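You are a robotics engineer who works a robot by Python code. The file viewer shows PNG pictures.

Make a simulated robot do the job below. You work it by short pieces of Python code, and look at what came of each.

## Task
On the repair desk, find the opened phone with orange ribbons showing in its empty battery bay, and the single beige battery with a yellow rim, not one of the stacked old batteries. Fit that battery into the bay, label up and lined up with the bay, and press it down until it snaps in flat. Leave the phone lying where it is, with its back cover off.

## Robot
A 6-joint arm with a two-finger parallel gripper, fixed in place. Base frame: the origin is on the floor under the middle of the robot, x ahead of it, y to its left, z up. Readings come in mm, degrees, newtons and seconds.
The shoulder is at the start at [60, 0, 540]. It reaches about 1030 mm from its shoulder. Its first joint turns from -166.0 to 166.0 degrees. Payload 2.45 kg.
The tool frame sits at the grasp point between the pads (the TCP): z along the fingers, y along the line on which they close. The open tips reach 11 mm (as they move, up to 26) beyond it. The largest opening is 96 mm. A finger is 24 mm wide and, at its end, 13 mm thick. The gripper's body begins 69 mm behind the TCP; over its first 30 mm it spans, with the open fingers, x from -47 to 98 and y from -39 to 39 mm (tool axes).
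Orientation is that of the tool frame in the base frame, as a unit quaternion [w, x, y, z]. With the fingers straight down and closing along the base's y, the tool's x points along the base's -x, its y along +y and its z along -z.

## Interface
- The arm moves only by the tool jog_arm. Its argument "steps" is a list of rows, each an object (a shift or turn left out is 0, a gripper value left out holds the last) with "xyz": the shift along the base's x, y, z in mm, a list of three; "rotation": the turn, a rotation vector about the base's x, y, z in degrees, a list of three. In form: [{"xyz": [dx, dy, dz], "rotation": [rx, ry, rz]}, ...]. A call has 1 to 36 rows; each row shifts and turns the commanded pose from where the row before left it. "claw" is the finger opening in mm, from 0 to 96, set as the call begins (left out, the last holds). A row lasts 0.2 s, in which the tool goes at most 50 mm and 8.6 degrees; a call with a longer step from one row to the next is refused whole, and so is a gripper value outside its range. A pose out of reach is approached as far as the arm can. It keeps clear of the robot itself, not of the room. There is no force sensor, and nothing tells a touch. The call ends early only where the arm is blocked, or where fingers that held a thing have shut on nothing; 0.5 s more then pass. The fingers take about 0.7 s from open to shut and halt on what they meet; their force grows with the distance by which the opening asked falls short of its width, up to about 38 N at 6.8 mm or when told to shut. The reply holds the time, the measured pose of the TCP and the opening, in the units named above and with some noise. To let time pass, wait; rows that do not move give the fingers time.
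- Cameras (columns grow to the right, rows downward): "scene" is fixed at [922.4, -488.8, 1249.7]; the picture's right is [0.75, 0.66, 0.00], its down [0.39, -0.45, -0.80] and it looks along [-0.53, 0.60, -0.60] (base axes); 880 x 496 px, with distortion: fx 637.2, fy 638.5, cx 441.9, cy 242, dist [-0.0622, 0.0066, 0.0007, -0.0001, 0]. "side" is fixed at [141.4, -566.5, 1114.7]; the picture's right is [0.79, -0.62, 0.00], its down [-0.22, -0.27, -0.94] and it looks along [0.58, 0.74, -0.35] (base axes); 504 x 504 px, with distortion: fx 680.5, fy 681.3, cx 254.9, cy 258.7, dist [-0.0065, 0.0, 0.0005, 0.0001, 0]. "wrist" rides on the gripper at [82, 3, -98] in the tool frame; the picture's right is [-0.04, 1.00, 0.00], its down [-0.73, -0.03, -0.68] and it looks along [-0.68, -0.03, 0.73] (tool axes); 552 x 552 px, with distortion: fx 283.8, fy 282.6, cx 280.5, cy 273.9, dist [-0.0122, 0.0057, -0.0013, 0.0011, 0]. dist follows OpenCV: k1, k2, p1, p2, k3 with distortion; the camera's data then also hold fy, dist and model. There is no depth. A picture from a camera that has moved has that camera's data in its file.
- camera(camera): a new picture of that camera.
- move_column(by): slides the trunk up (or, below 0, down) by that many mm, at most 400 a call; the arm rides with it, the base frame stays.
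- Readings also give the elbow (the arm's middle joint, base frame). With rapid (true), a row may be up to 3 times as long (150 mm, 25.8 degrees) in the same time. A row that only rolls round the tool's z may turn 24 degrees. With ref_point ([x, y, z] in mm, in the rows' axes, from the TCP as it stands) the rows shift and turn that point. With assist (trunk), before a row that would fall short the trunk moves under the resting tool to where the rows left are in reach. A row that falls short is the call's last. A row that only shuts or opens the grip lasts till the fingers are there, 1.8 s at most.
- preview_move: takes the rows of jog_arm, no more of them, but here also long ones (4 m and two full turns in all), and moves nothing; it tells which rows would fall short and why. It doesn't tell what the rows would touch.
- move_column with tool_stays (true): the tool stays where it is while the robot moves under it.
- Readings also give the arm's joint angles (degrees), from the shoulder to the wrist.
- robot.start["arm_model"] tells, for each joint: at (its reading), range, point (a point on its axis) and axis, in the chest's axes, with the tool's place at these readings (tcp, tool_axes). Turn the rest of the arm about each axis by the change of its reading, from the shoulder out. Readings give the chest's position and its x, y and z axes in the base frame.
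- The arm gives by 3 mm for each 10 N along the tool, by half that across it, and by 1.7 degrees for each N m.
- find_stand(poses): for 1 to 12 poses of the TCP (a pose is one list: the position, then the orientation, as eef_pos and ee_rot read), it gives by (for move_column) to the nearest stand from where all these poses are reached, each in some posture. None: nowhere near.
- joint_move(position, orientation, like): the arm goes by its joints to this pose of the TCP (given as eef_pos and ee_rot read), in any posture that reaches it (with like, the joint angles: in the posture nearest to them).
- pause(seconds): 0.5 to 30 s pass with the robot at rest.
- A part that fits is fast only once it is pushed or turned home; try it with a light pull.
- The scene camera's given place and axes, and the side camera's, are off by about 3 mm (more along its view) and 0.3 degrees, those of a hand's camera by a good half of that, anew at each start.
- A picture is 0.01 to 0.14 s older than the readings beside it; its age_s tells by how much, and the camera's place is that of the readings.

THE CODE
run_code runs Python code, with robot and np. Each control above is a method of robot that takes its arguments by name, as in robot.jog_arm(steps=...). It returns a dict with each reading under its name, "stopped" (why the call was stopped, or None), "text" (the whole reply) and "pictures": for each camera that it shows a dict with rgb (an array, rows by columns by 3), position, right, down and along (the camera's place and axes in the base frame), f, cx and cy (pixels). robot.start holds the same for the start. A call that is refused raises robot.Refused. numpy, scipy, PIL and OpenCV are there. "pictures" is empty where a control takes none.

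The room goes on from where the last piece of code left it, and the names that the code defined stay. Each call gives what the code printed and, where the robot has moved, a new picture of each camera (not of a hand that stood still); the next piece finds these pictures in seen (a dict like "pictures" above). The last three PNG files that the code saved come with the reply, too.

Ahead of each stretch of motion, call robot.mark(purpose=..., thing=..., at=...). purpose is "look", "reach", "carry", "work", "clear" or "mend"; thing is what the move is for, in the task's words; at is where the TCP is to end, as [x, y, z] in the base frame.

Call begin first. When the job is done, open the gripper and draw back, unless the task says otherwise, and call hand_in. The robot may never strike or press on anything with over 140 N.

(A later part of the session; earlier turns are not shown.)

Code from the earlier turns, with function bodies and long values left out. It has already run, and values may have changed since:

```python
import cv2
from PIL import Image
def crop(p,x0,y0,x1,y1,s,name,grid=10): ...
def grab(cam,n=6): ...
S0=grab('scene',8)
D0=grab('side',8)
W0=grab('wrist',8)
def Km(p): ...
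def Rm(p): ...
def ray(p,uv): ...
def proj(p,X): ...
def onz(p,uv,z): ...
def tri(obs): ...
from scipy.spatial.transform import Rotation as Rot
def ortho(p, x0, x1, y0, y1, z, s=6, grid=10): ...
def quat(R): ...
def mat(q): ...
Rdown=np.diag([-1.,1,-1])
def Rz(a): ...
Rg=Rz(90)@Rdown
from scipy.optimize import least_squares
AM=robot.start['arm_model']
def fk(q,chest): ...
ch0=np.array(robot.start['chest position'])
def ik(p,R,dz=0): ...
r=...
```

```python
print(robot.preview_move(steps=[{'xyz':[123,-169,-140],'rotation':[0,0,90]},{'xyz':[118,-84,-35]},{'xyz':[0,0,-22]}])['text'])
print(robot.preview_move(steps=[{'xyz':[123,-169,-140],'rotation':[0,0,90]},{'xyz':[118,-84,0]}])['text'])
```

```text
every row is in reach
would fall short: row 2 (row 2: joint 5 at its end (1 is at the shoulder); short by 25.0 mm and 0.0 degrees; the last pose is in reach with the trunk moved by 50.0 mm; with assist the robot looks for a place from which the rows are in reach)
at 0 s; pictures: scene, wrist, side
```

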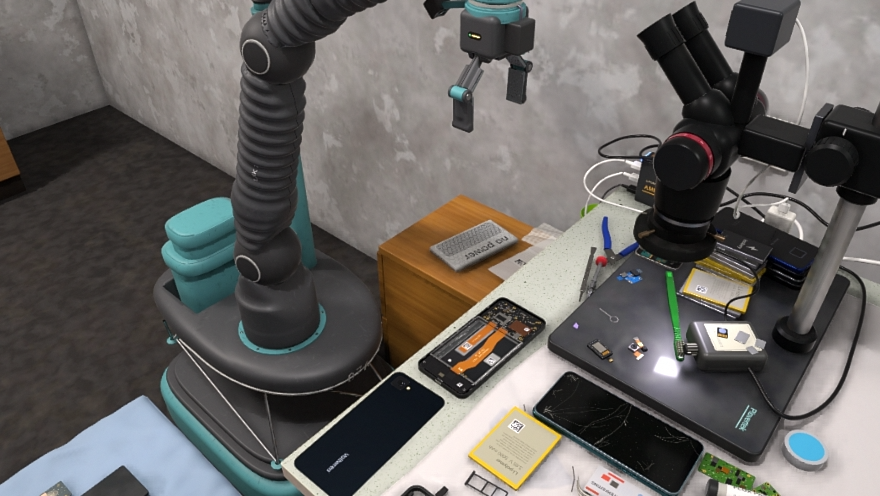

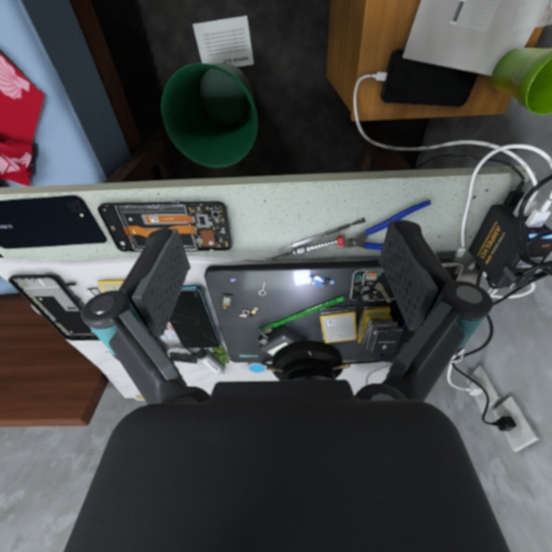

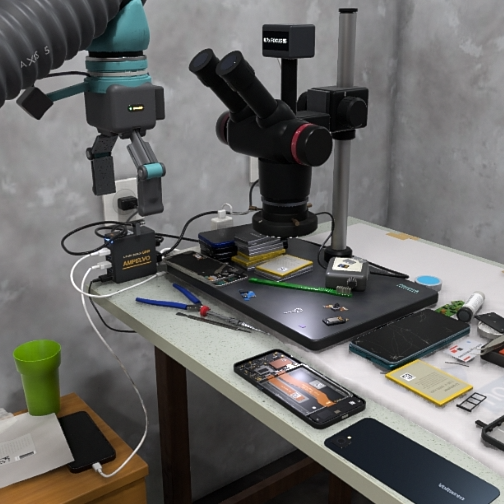

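```python
last=None
def show(r):
    global last
    last=r
    print(r['stopped'],r['time'],r['eef_pos'],r['ee_rot'],r['grip_width'],r['joint angles'],r['chest position'])
    print(' rot err from Rg',np.degrees(Rot.from_matrix(mat(r['ee_rot'])@Rg.T).as_rotvec()))
def rows(d,rv=(0,0,0),n=None,v=30,w=7.5):
    d=np.array(d,float); rv=np.array(rv,float)
    if n is None: n=int(np.ceil(max(np.linalg.norm(d)/v,np.linalg.norm(rv)/w,1)))+1
    wt=np.ones(n)
    if n>2: wt[0]=wt[-1]=.5
    wt/=wt.sum()
    return [{'xyz':(d*a).tolist(),'rotation':(rv*a).tolist()} for a in wt]
robot.mark(purpose='reach',thing='beige battery with a yellow rim',at=[723,-150,728])
show(robot.move_column(by=60,tool_stays=True))
d=np.array([606,-68,768])-last['eef_pos']
rv=np.degrees(Rot.from_matrix(Rg@mat(last['ee_rot']).T).as_rotvec())
st=rows(d,rv)
pv=robot.preview_move(steps=st)['text']; print(pv)
if 'every row' in pv:
    show(robot.jog_arm(steps=st,claw=72))
    r1=last; W1=grab('wrist',8); S1=grab('scene',6); D1=grab('side',6)
    print({a:b for a,b in W1.items() if 'rgb' not in a})
    crop(W1,160,80,400,320,4,'a.png')
```

```text
None 1.4 [482.1, 103.1, 918.2] [0.0, 0.001, 1.0, -0.001] 96.1 [-13.6, 4.3, 0.0, 72.3, 0.0, 103.5, 13.8] [0.7, -0.7, 600.8]
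 rot err from Rg [ -0.09  -0.09 -90.11]
every row is in reach
None 4.8 [606.7, -69.8, 770.1] [0.001, 0.708, -0.706, -0.004] 72.0 [7.3, 17.9, 0.0, 77.0, 0.2, 85.5, -97.6] [0.7, -0.8, 600.3]
 rot err from Rg [0.24 0.41 0.16]
{'position': array([ 605. , -151. ,  867.6]), 'right': array([-1.  ,  0.04,  0.01]), 'down': array([0.03, 0.73, 0.68]), 'along': array([ 0.02,  0.68, -0.73]), 'f': 283.8, 'cx': 280.5, 'cy': 273.9, 'fy': 282.6, 'dist': array([-0.01,  0.01, -0.  ,  0.  ,  0.  ]), 'model': 'radial', 'age_s': 0.045}
at 5 s; pictures: scene, wrist, side, a.png
```

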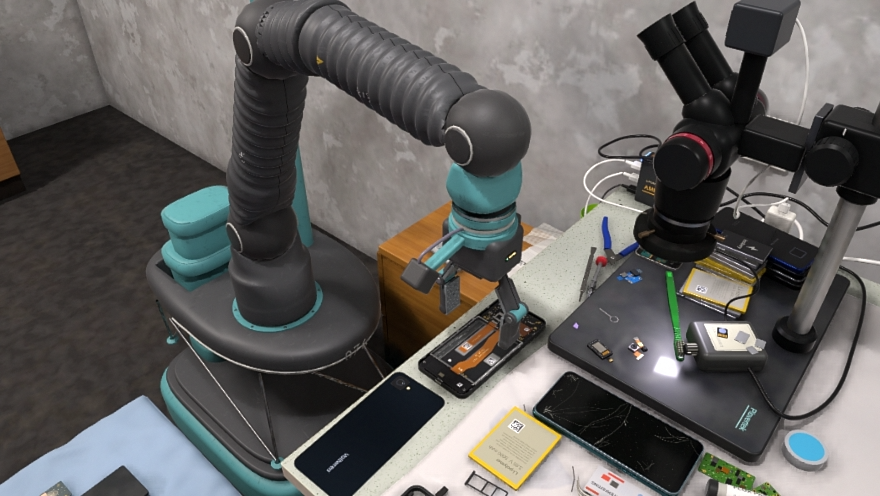

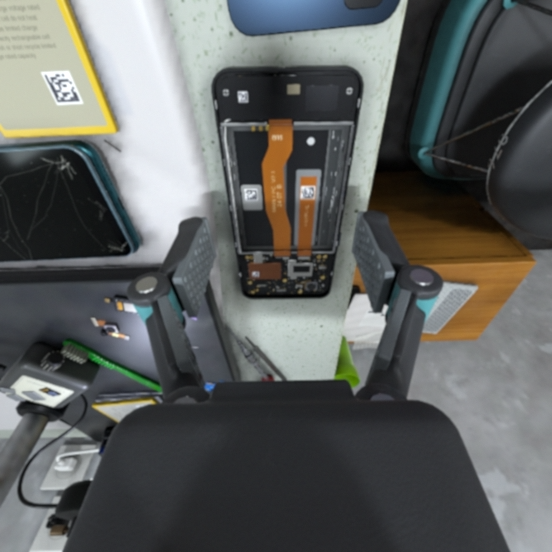

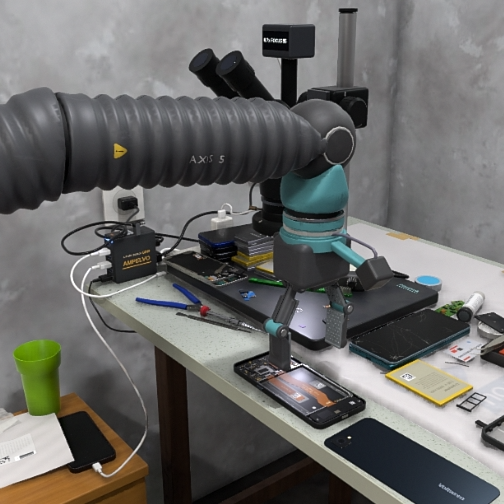

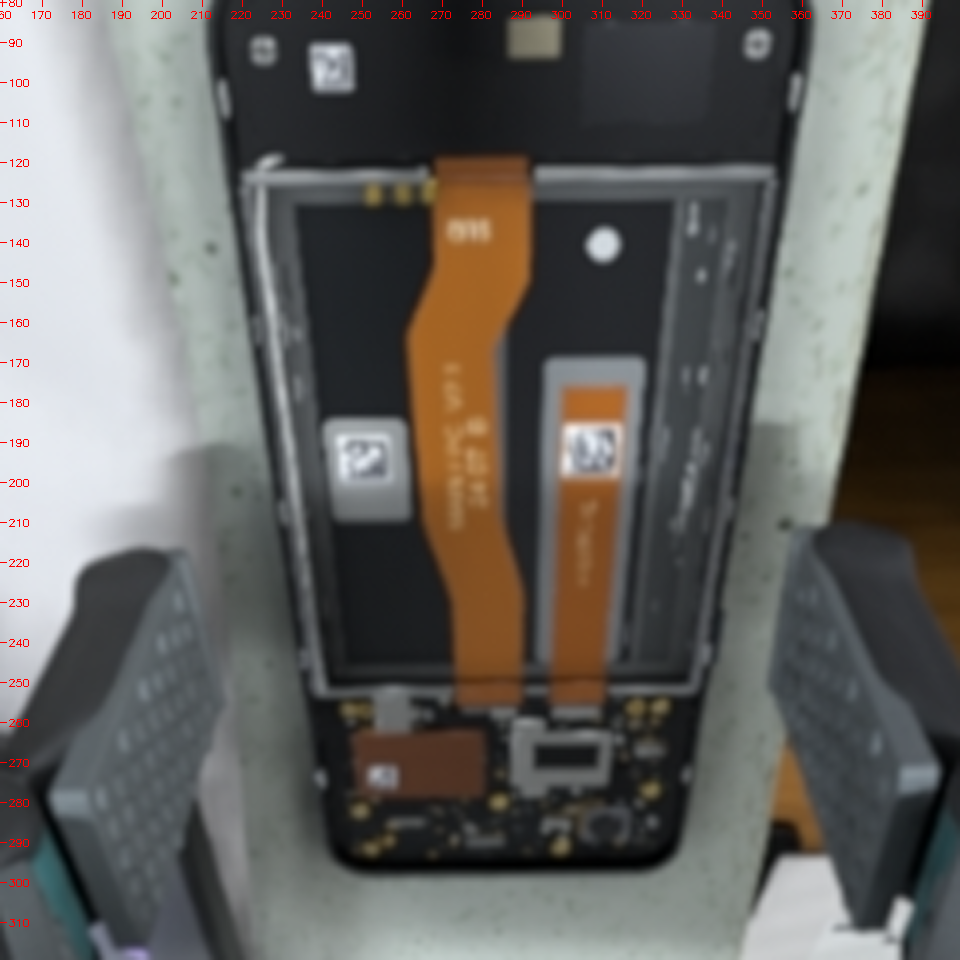

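```python
print(fk(r1['joint angles'],np.array(r1['chest position']))[0])
for r,W in ((robot.start,W0),(r1,W1)):
    R=mat(r['ee_rot']); print(R.T@(W['position']-r['eef_pos']), (Rm(W)@R).round(4).tolist())
Image.fromarray(ortho(W1,555,660,-145,35,704.5,7)).save('a.png')
crop(W1,205,60,375,180,7,'b.png')
crop(W1,205,180,375,305,7,'c.png')
```

```text
[606.7  -70.   769.45]
[  81.61    2.64 -100.51] [[-0.0394, 0.9992, -0.0016], [-0.7333, -0.03, -0.6793], [-0.6788, -0.0256, 0.7339]]
[ 80.78   2.62 -97.83] [[-0.038, 0.9993, -0.0], [-0.7335, -0.0279, -0.6791], [-0.6786, -0.0257, 0.734]]
at 5 s; pictures: a.png, b.png, c.png
```

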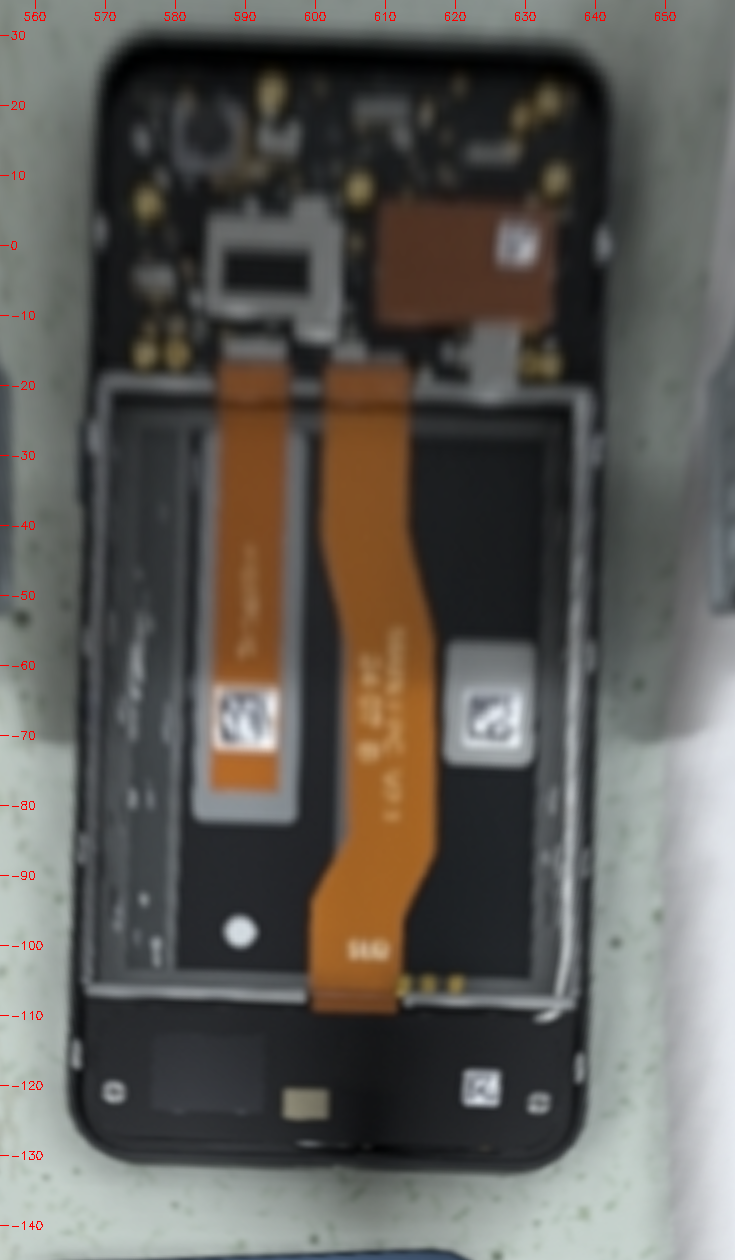

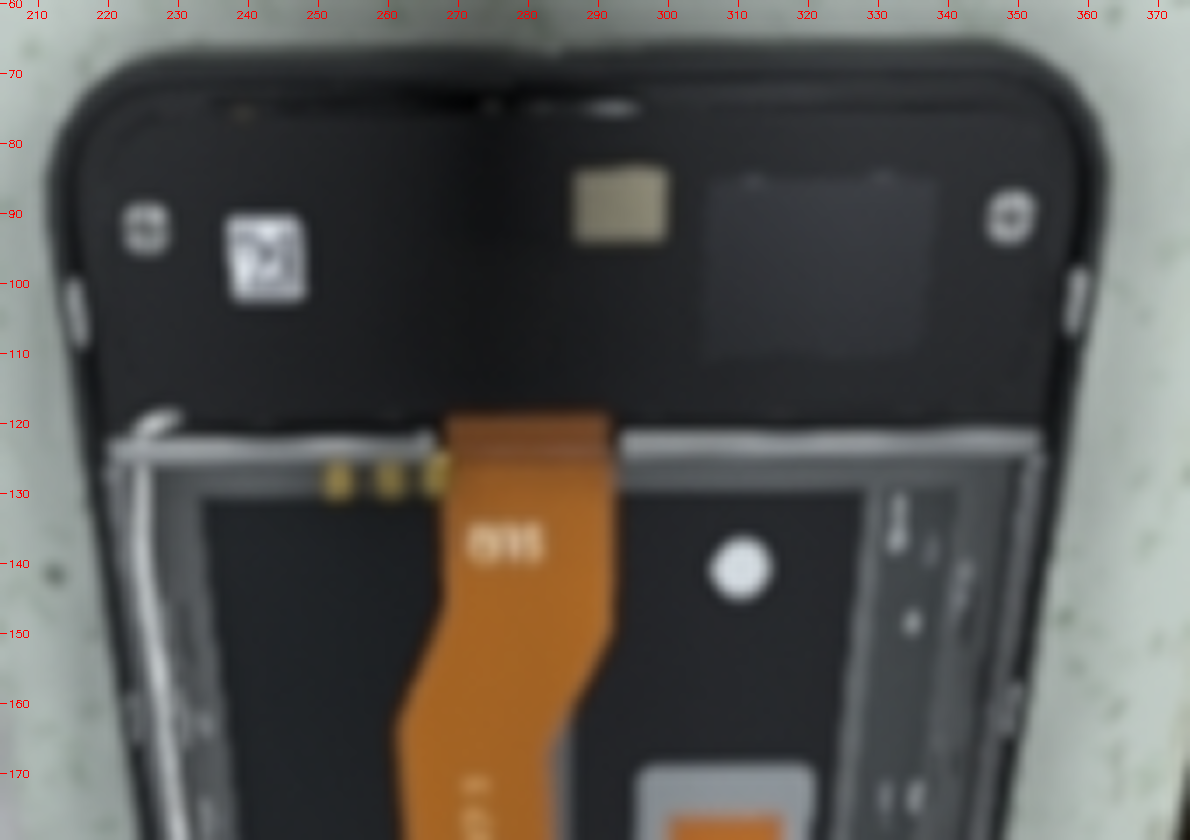

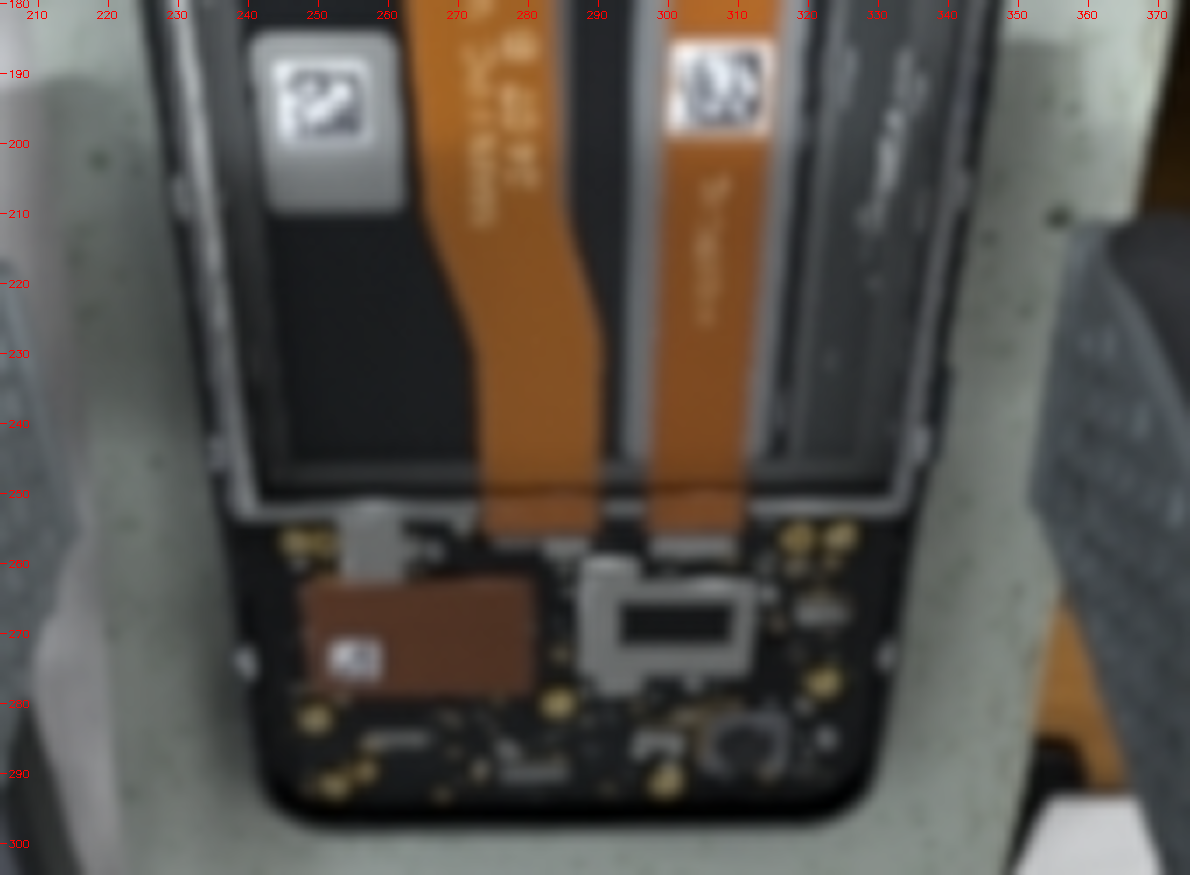

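```python
robot.mark(purpose='reach',thing='beige battery with a yellow rim',at=[721,-149,730])
d=np.array([720.5,-149,752])-last['eef_pos']
show(robot.jog_arm(steps=rows(d,(0,0,0),v=28)))
r2=last; W2=grab('wrist',8); S2=grab('scene',6); D2=grab('side',6)
print(W2['position'],fk(r2['joint angles'],np.array(r2['chest position']))[0])
crop(W2,170,90,400,320,5,'a.png')
crop(D2,370,300,504,425,8,'b.png')
crop(S2,450,340,600,496,7,'c.png')
```

```text
None 6.5 [720.2, -149.0, 750.9] [0.0, 0.709, -0.706, -0.003] 72.0 [12.7, 40.5, 0.0, 43.3, 0.1, 96.6, -102.9] [0.8, -0.8, 600.3]
 rot err from Rg [0.24 0.24 0.24]
[ 717.6 -229.7  848.7] [ 720.75 -149.18  750.4 ]
at 7 s; pictures: scene, wrist, side, a.png, b.png, c.png
```

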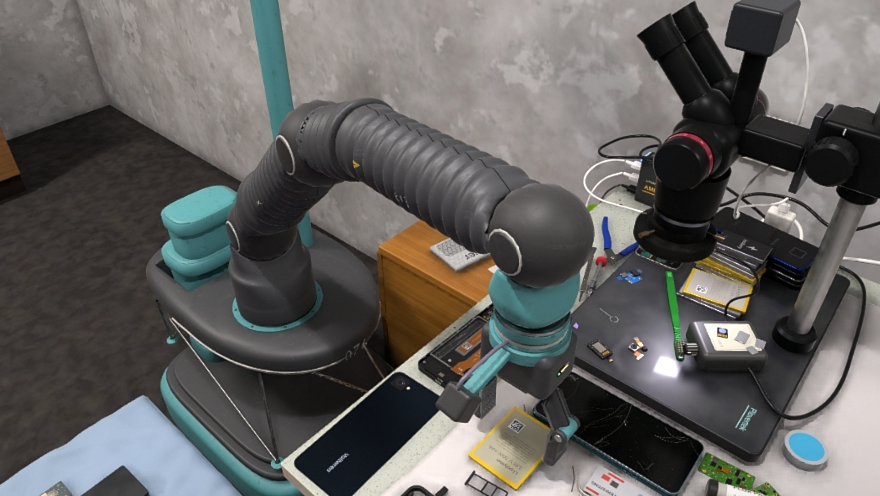

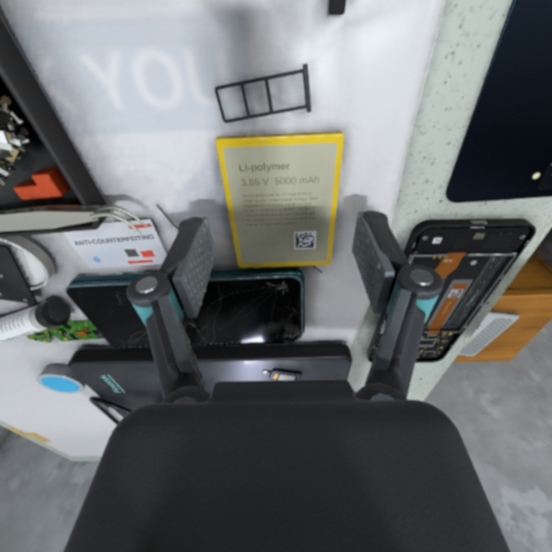

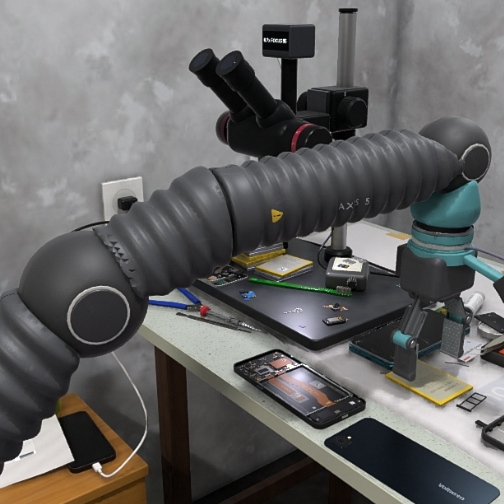

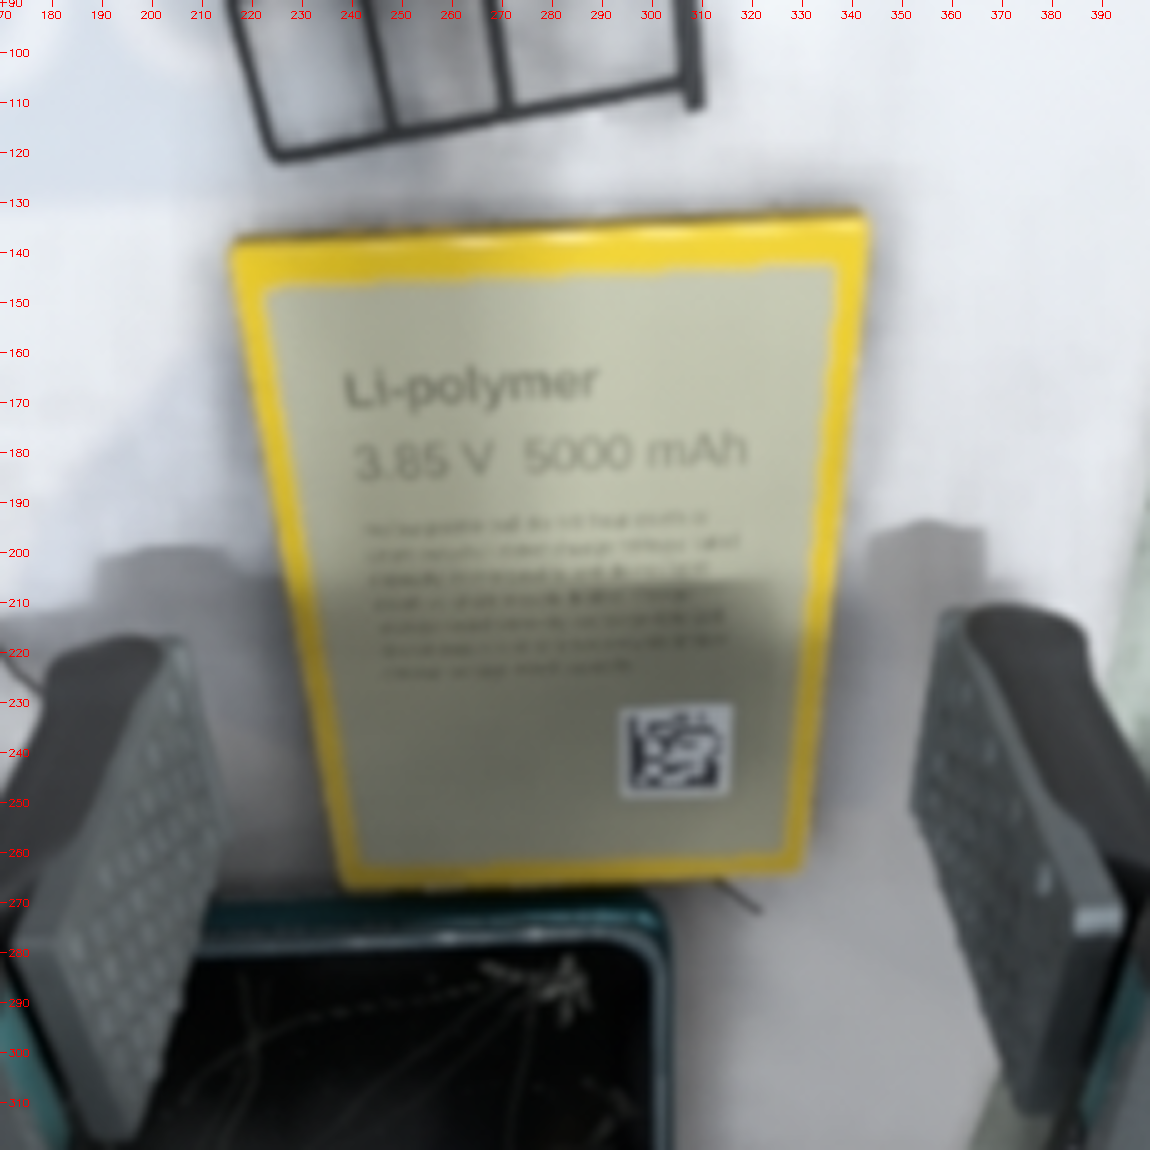

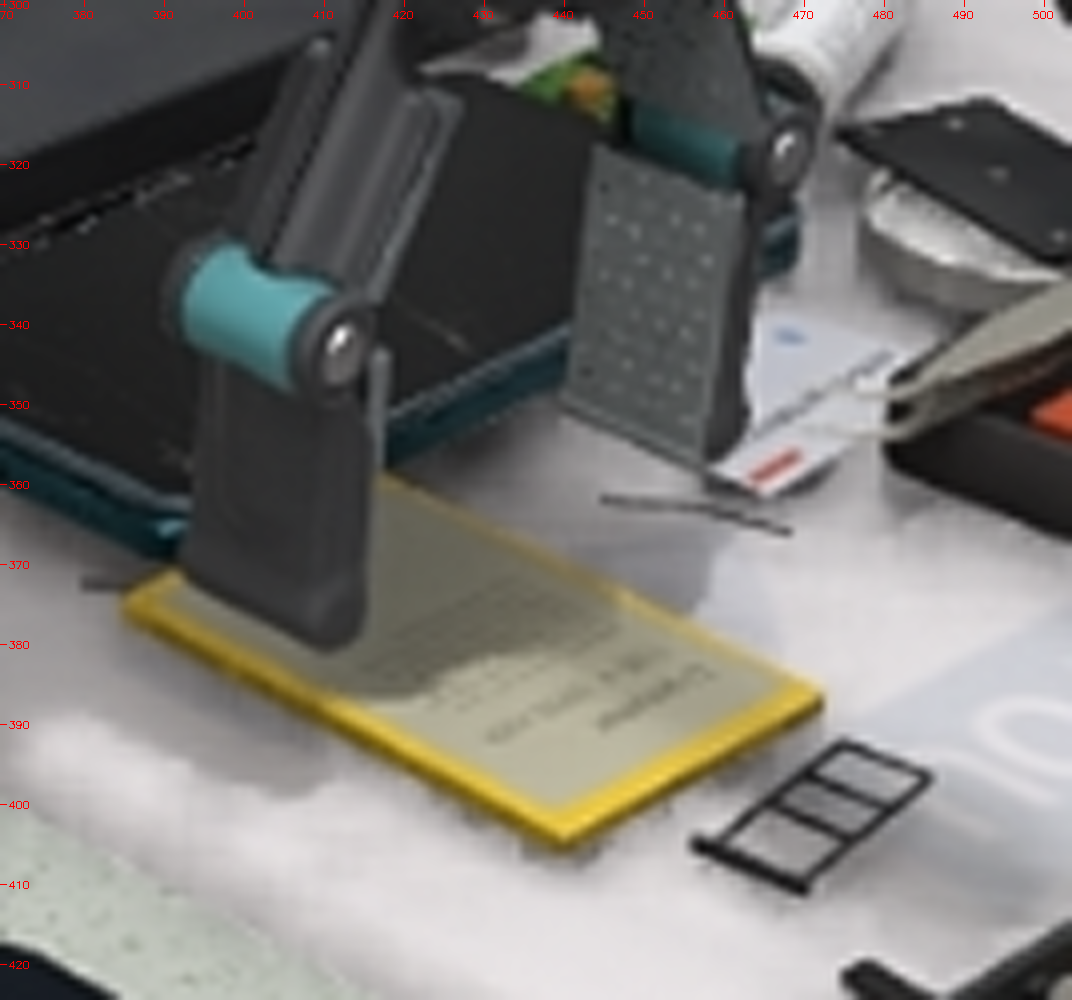

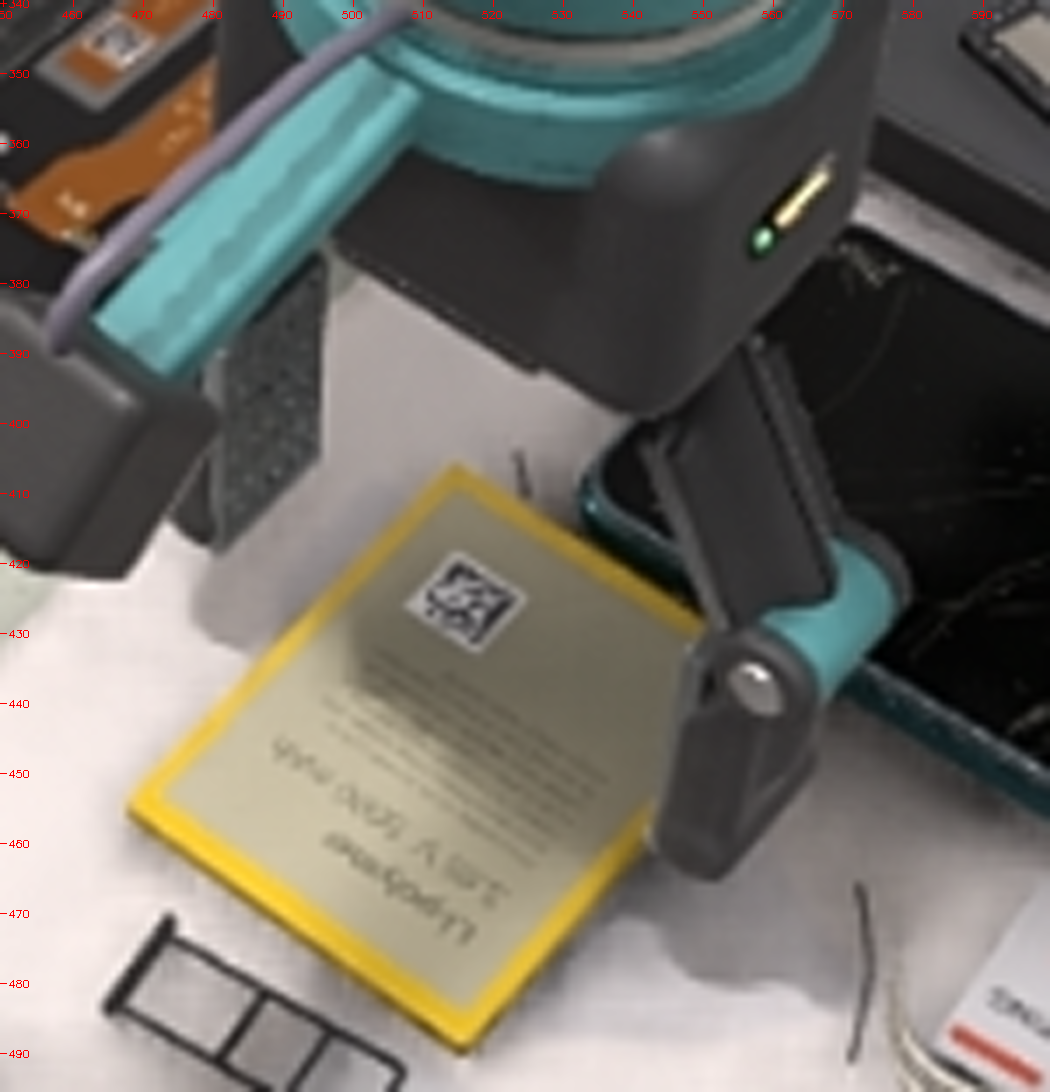

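```python
crop(W1,0,55,140,175,8,'a.png')
crop(W2,390,205,545,370,7,'b.png')
crop(D1,255,285,365,380,9,'c.png')
```

```text
at 7 s; pictures: a.png, b.png, c.png
```

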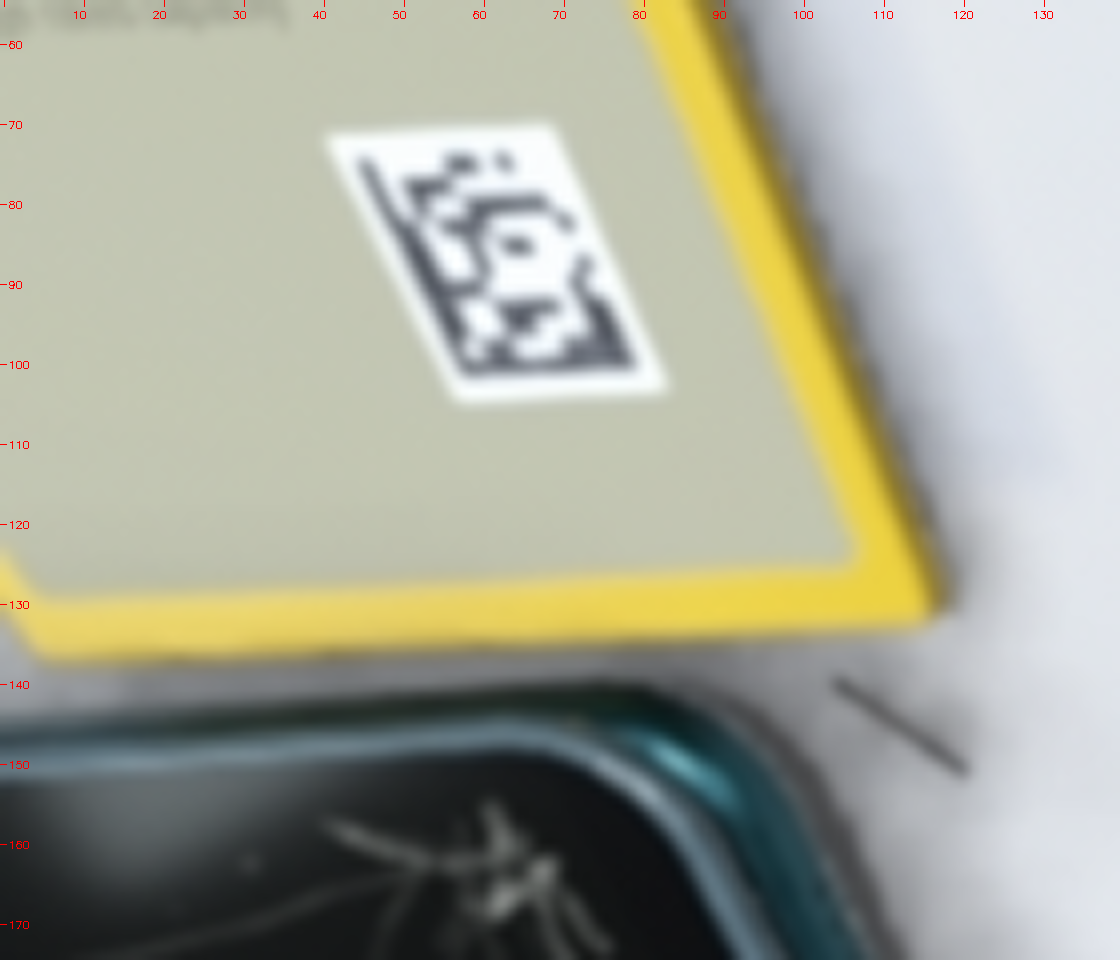

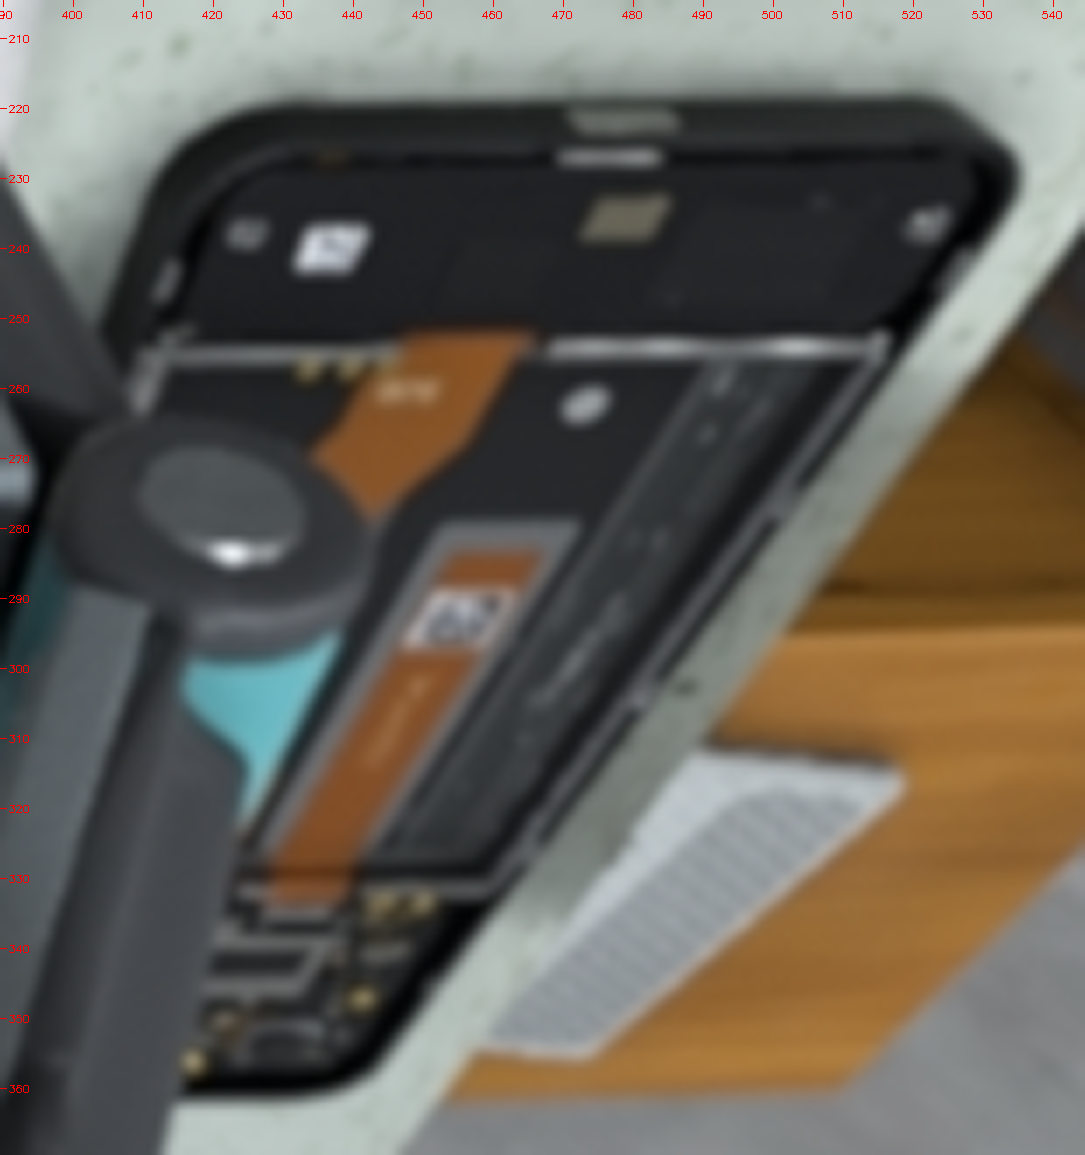

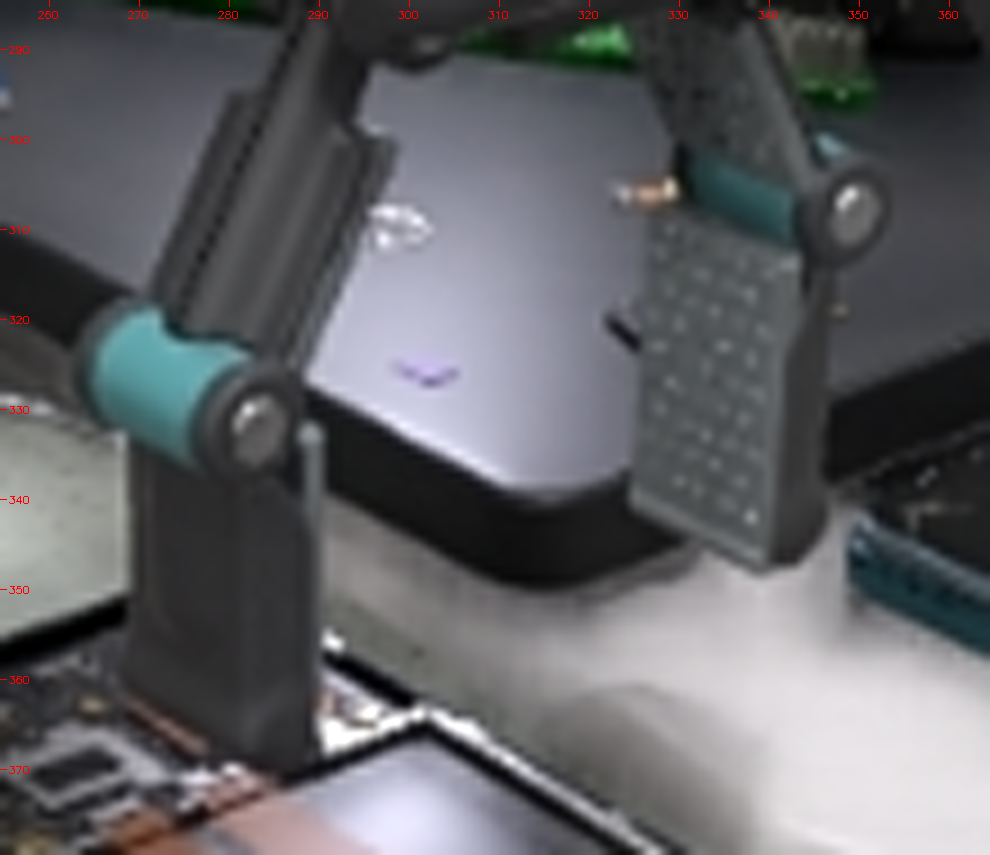

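```python
crop(S1,425,255,540,365,9,'a.png')
crop(W2,120,190,250,320,8,'b.png')
crop(W2,320,190,450,320,8,'c.png')
```

```text
at 7 s; pictures: a.png, b.png, c.png
```

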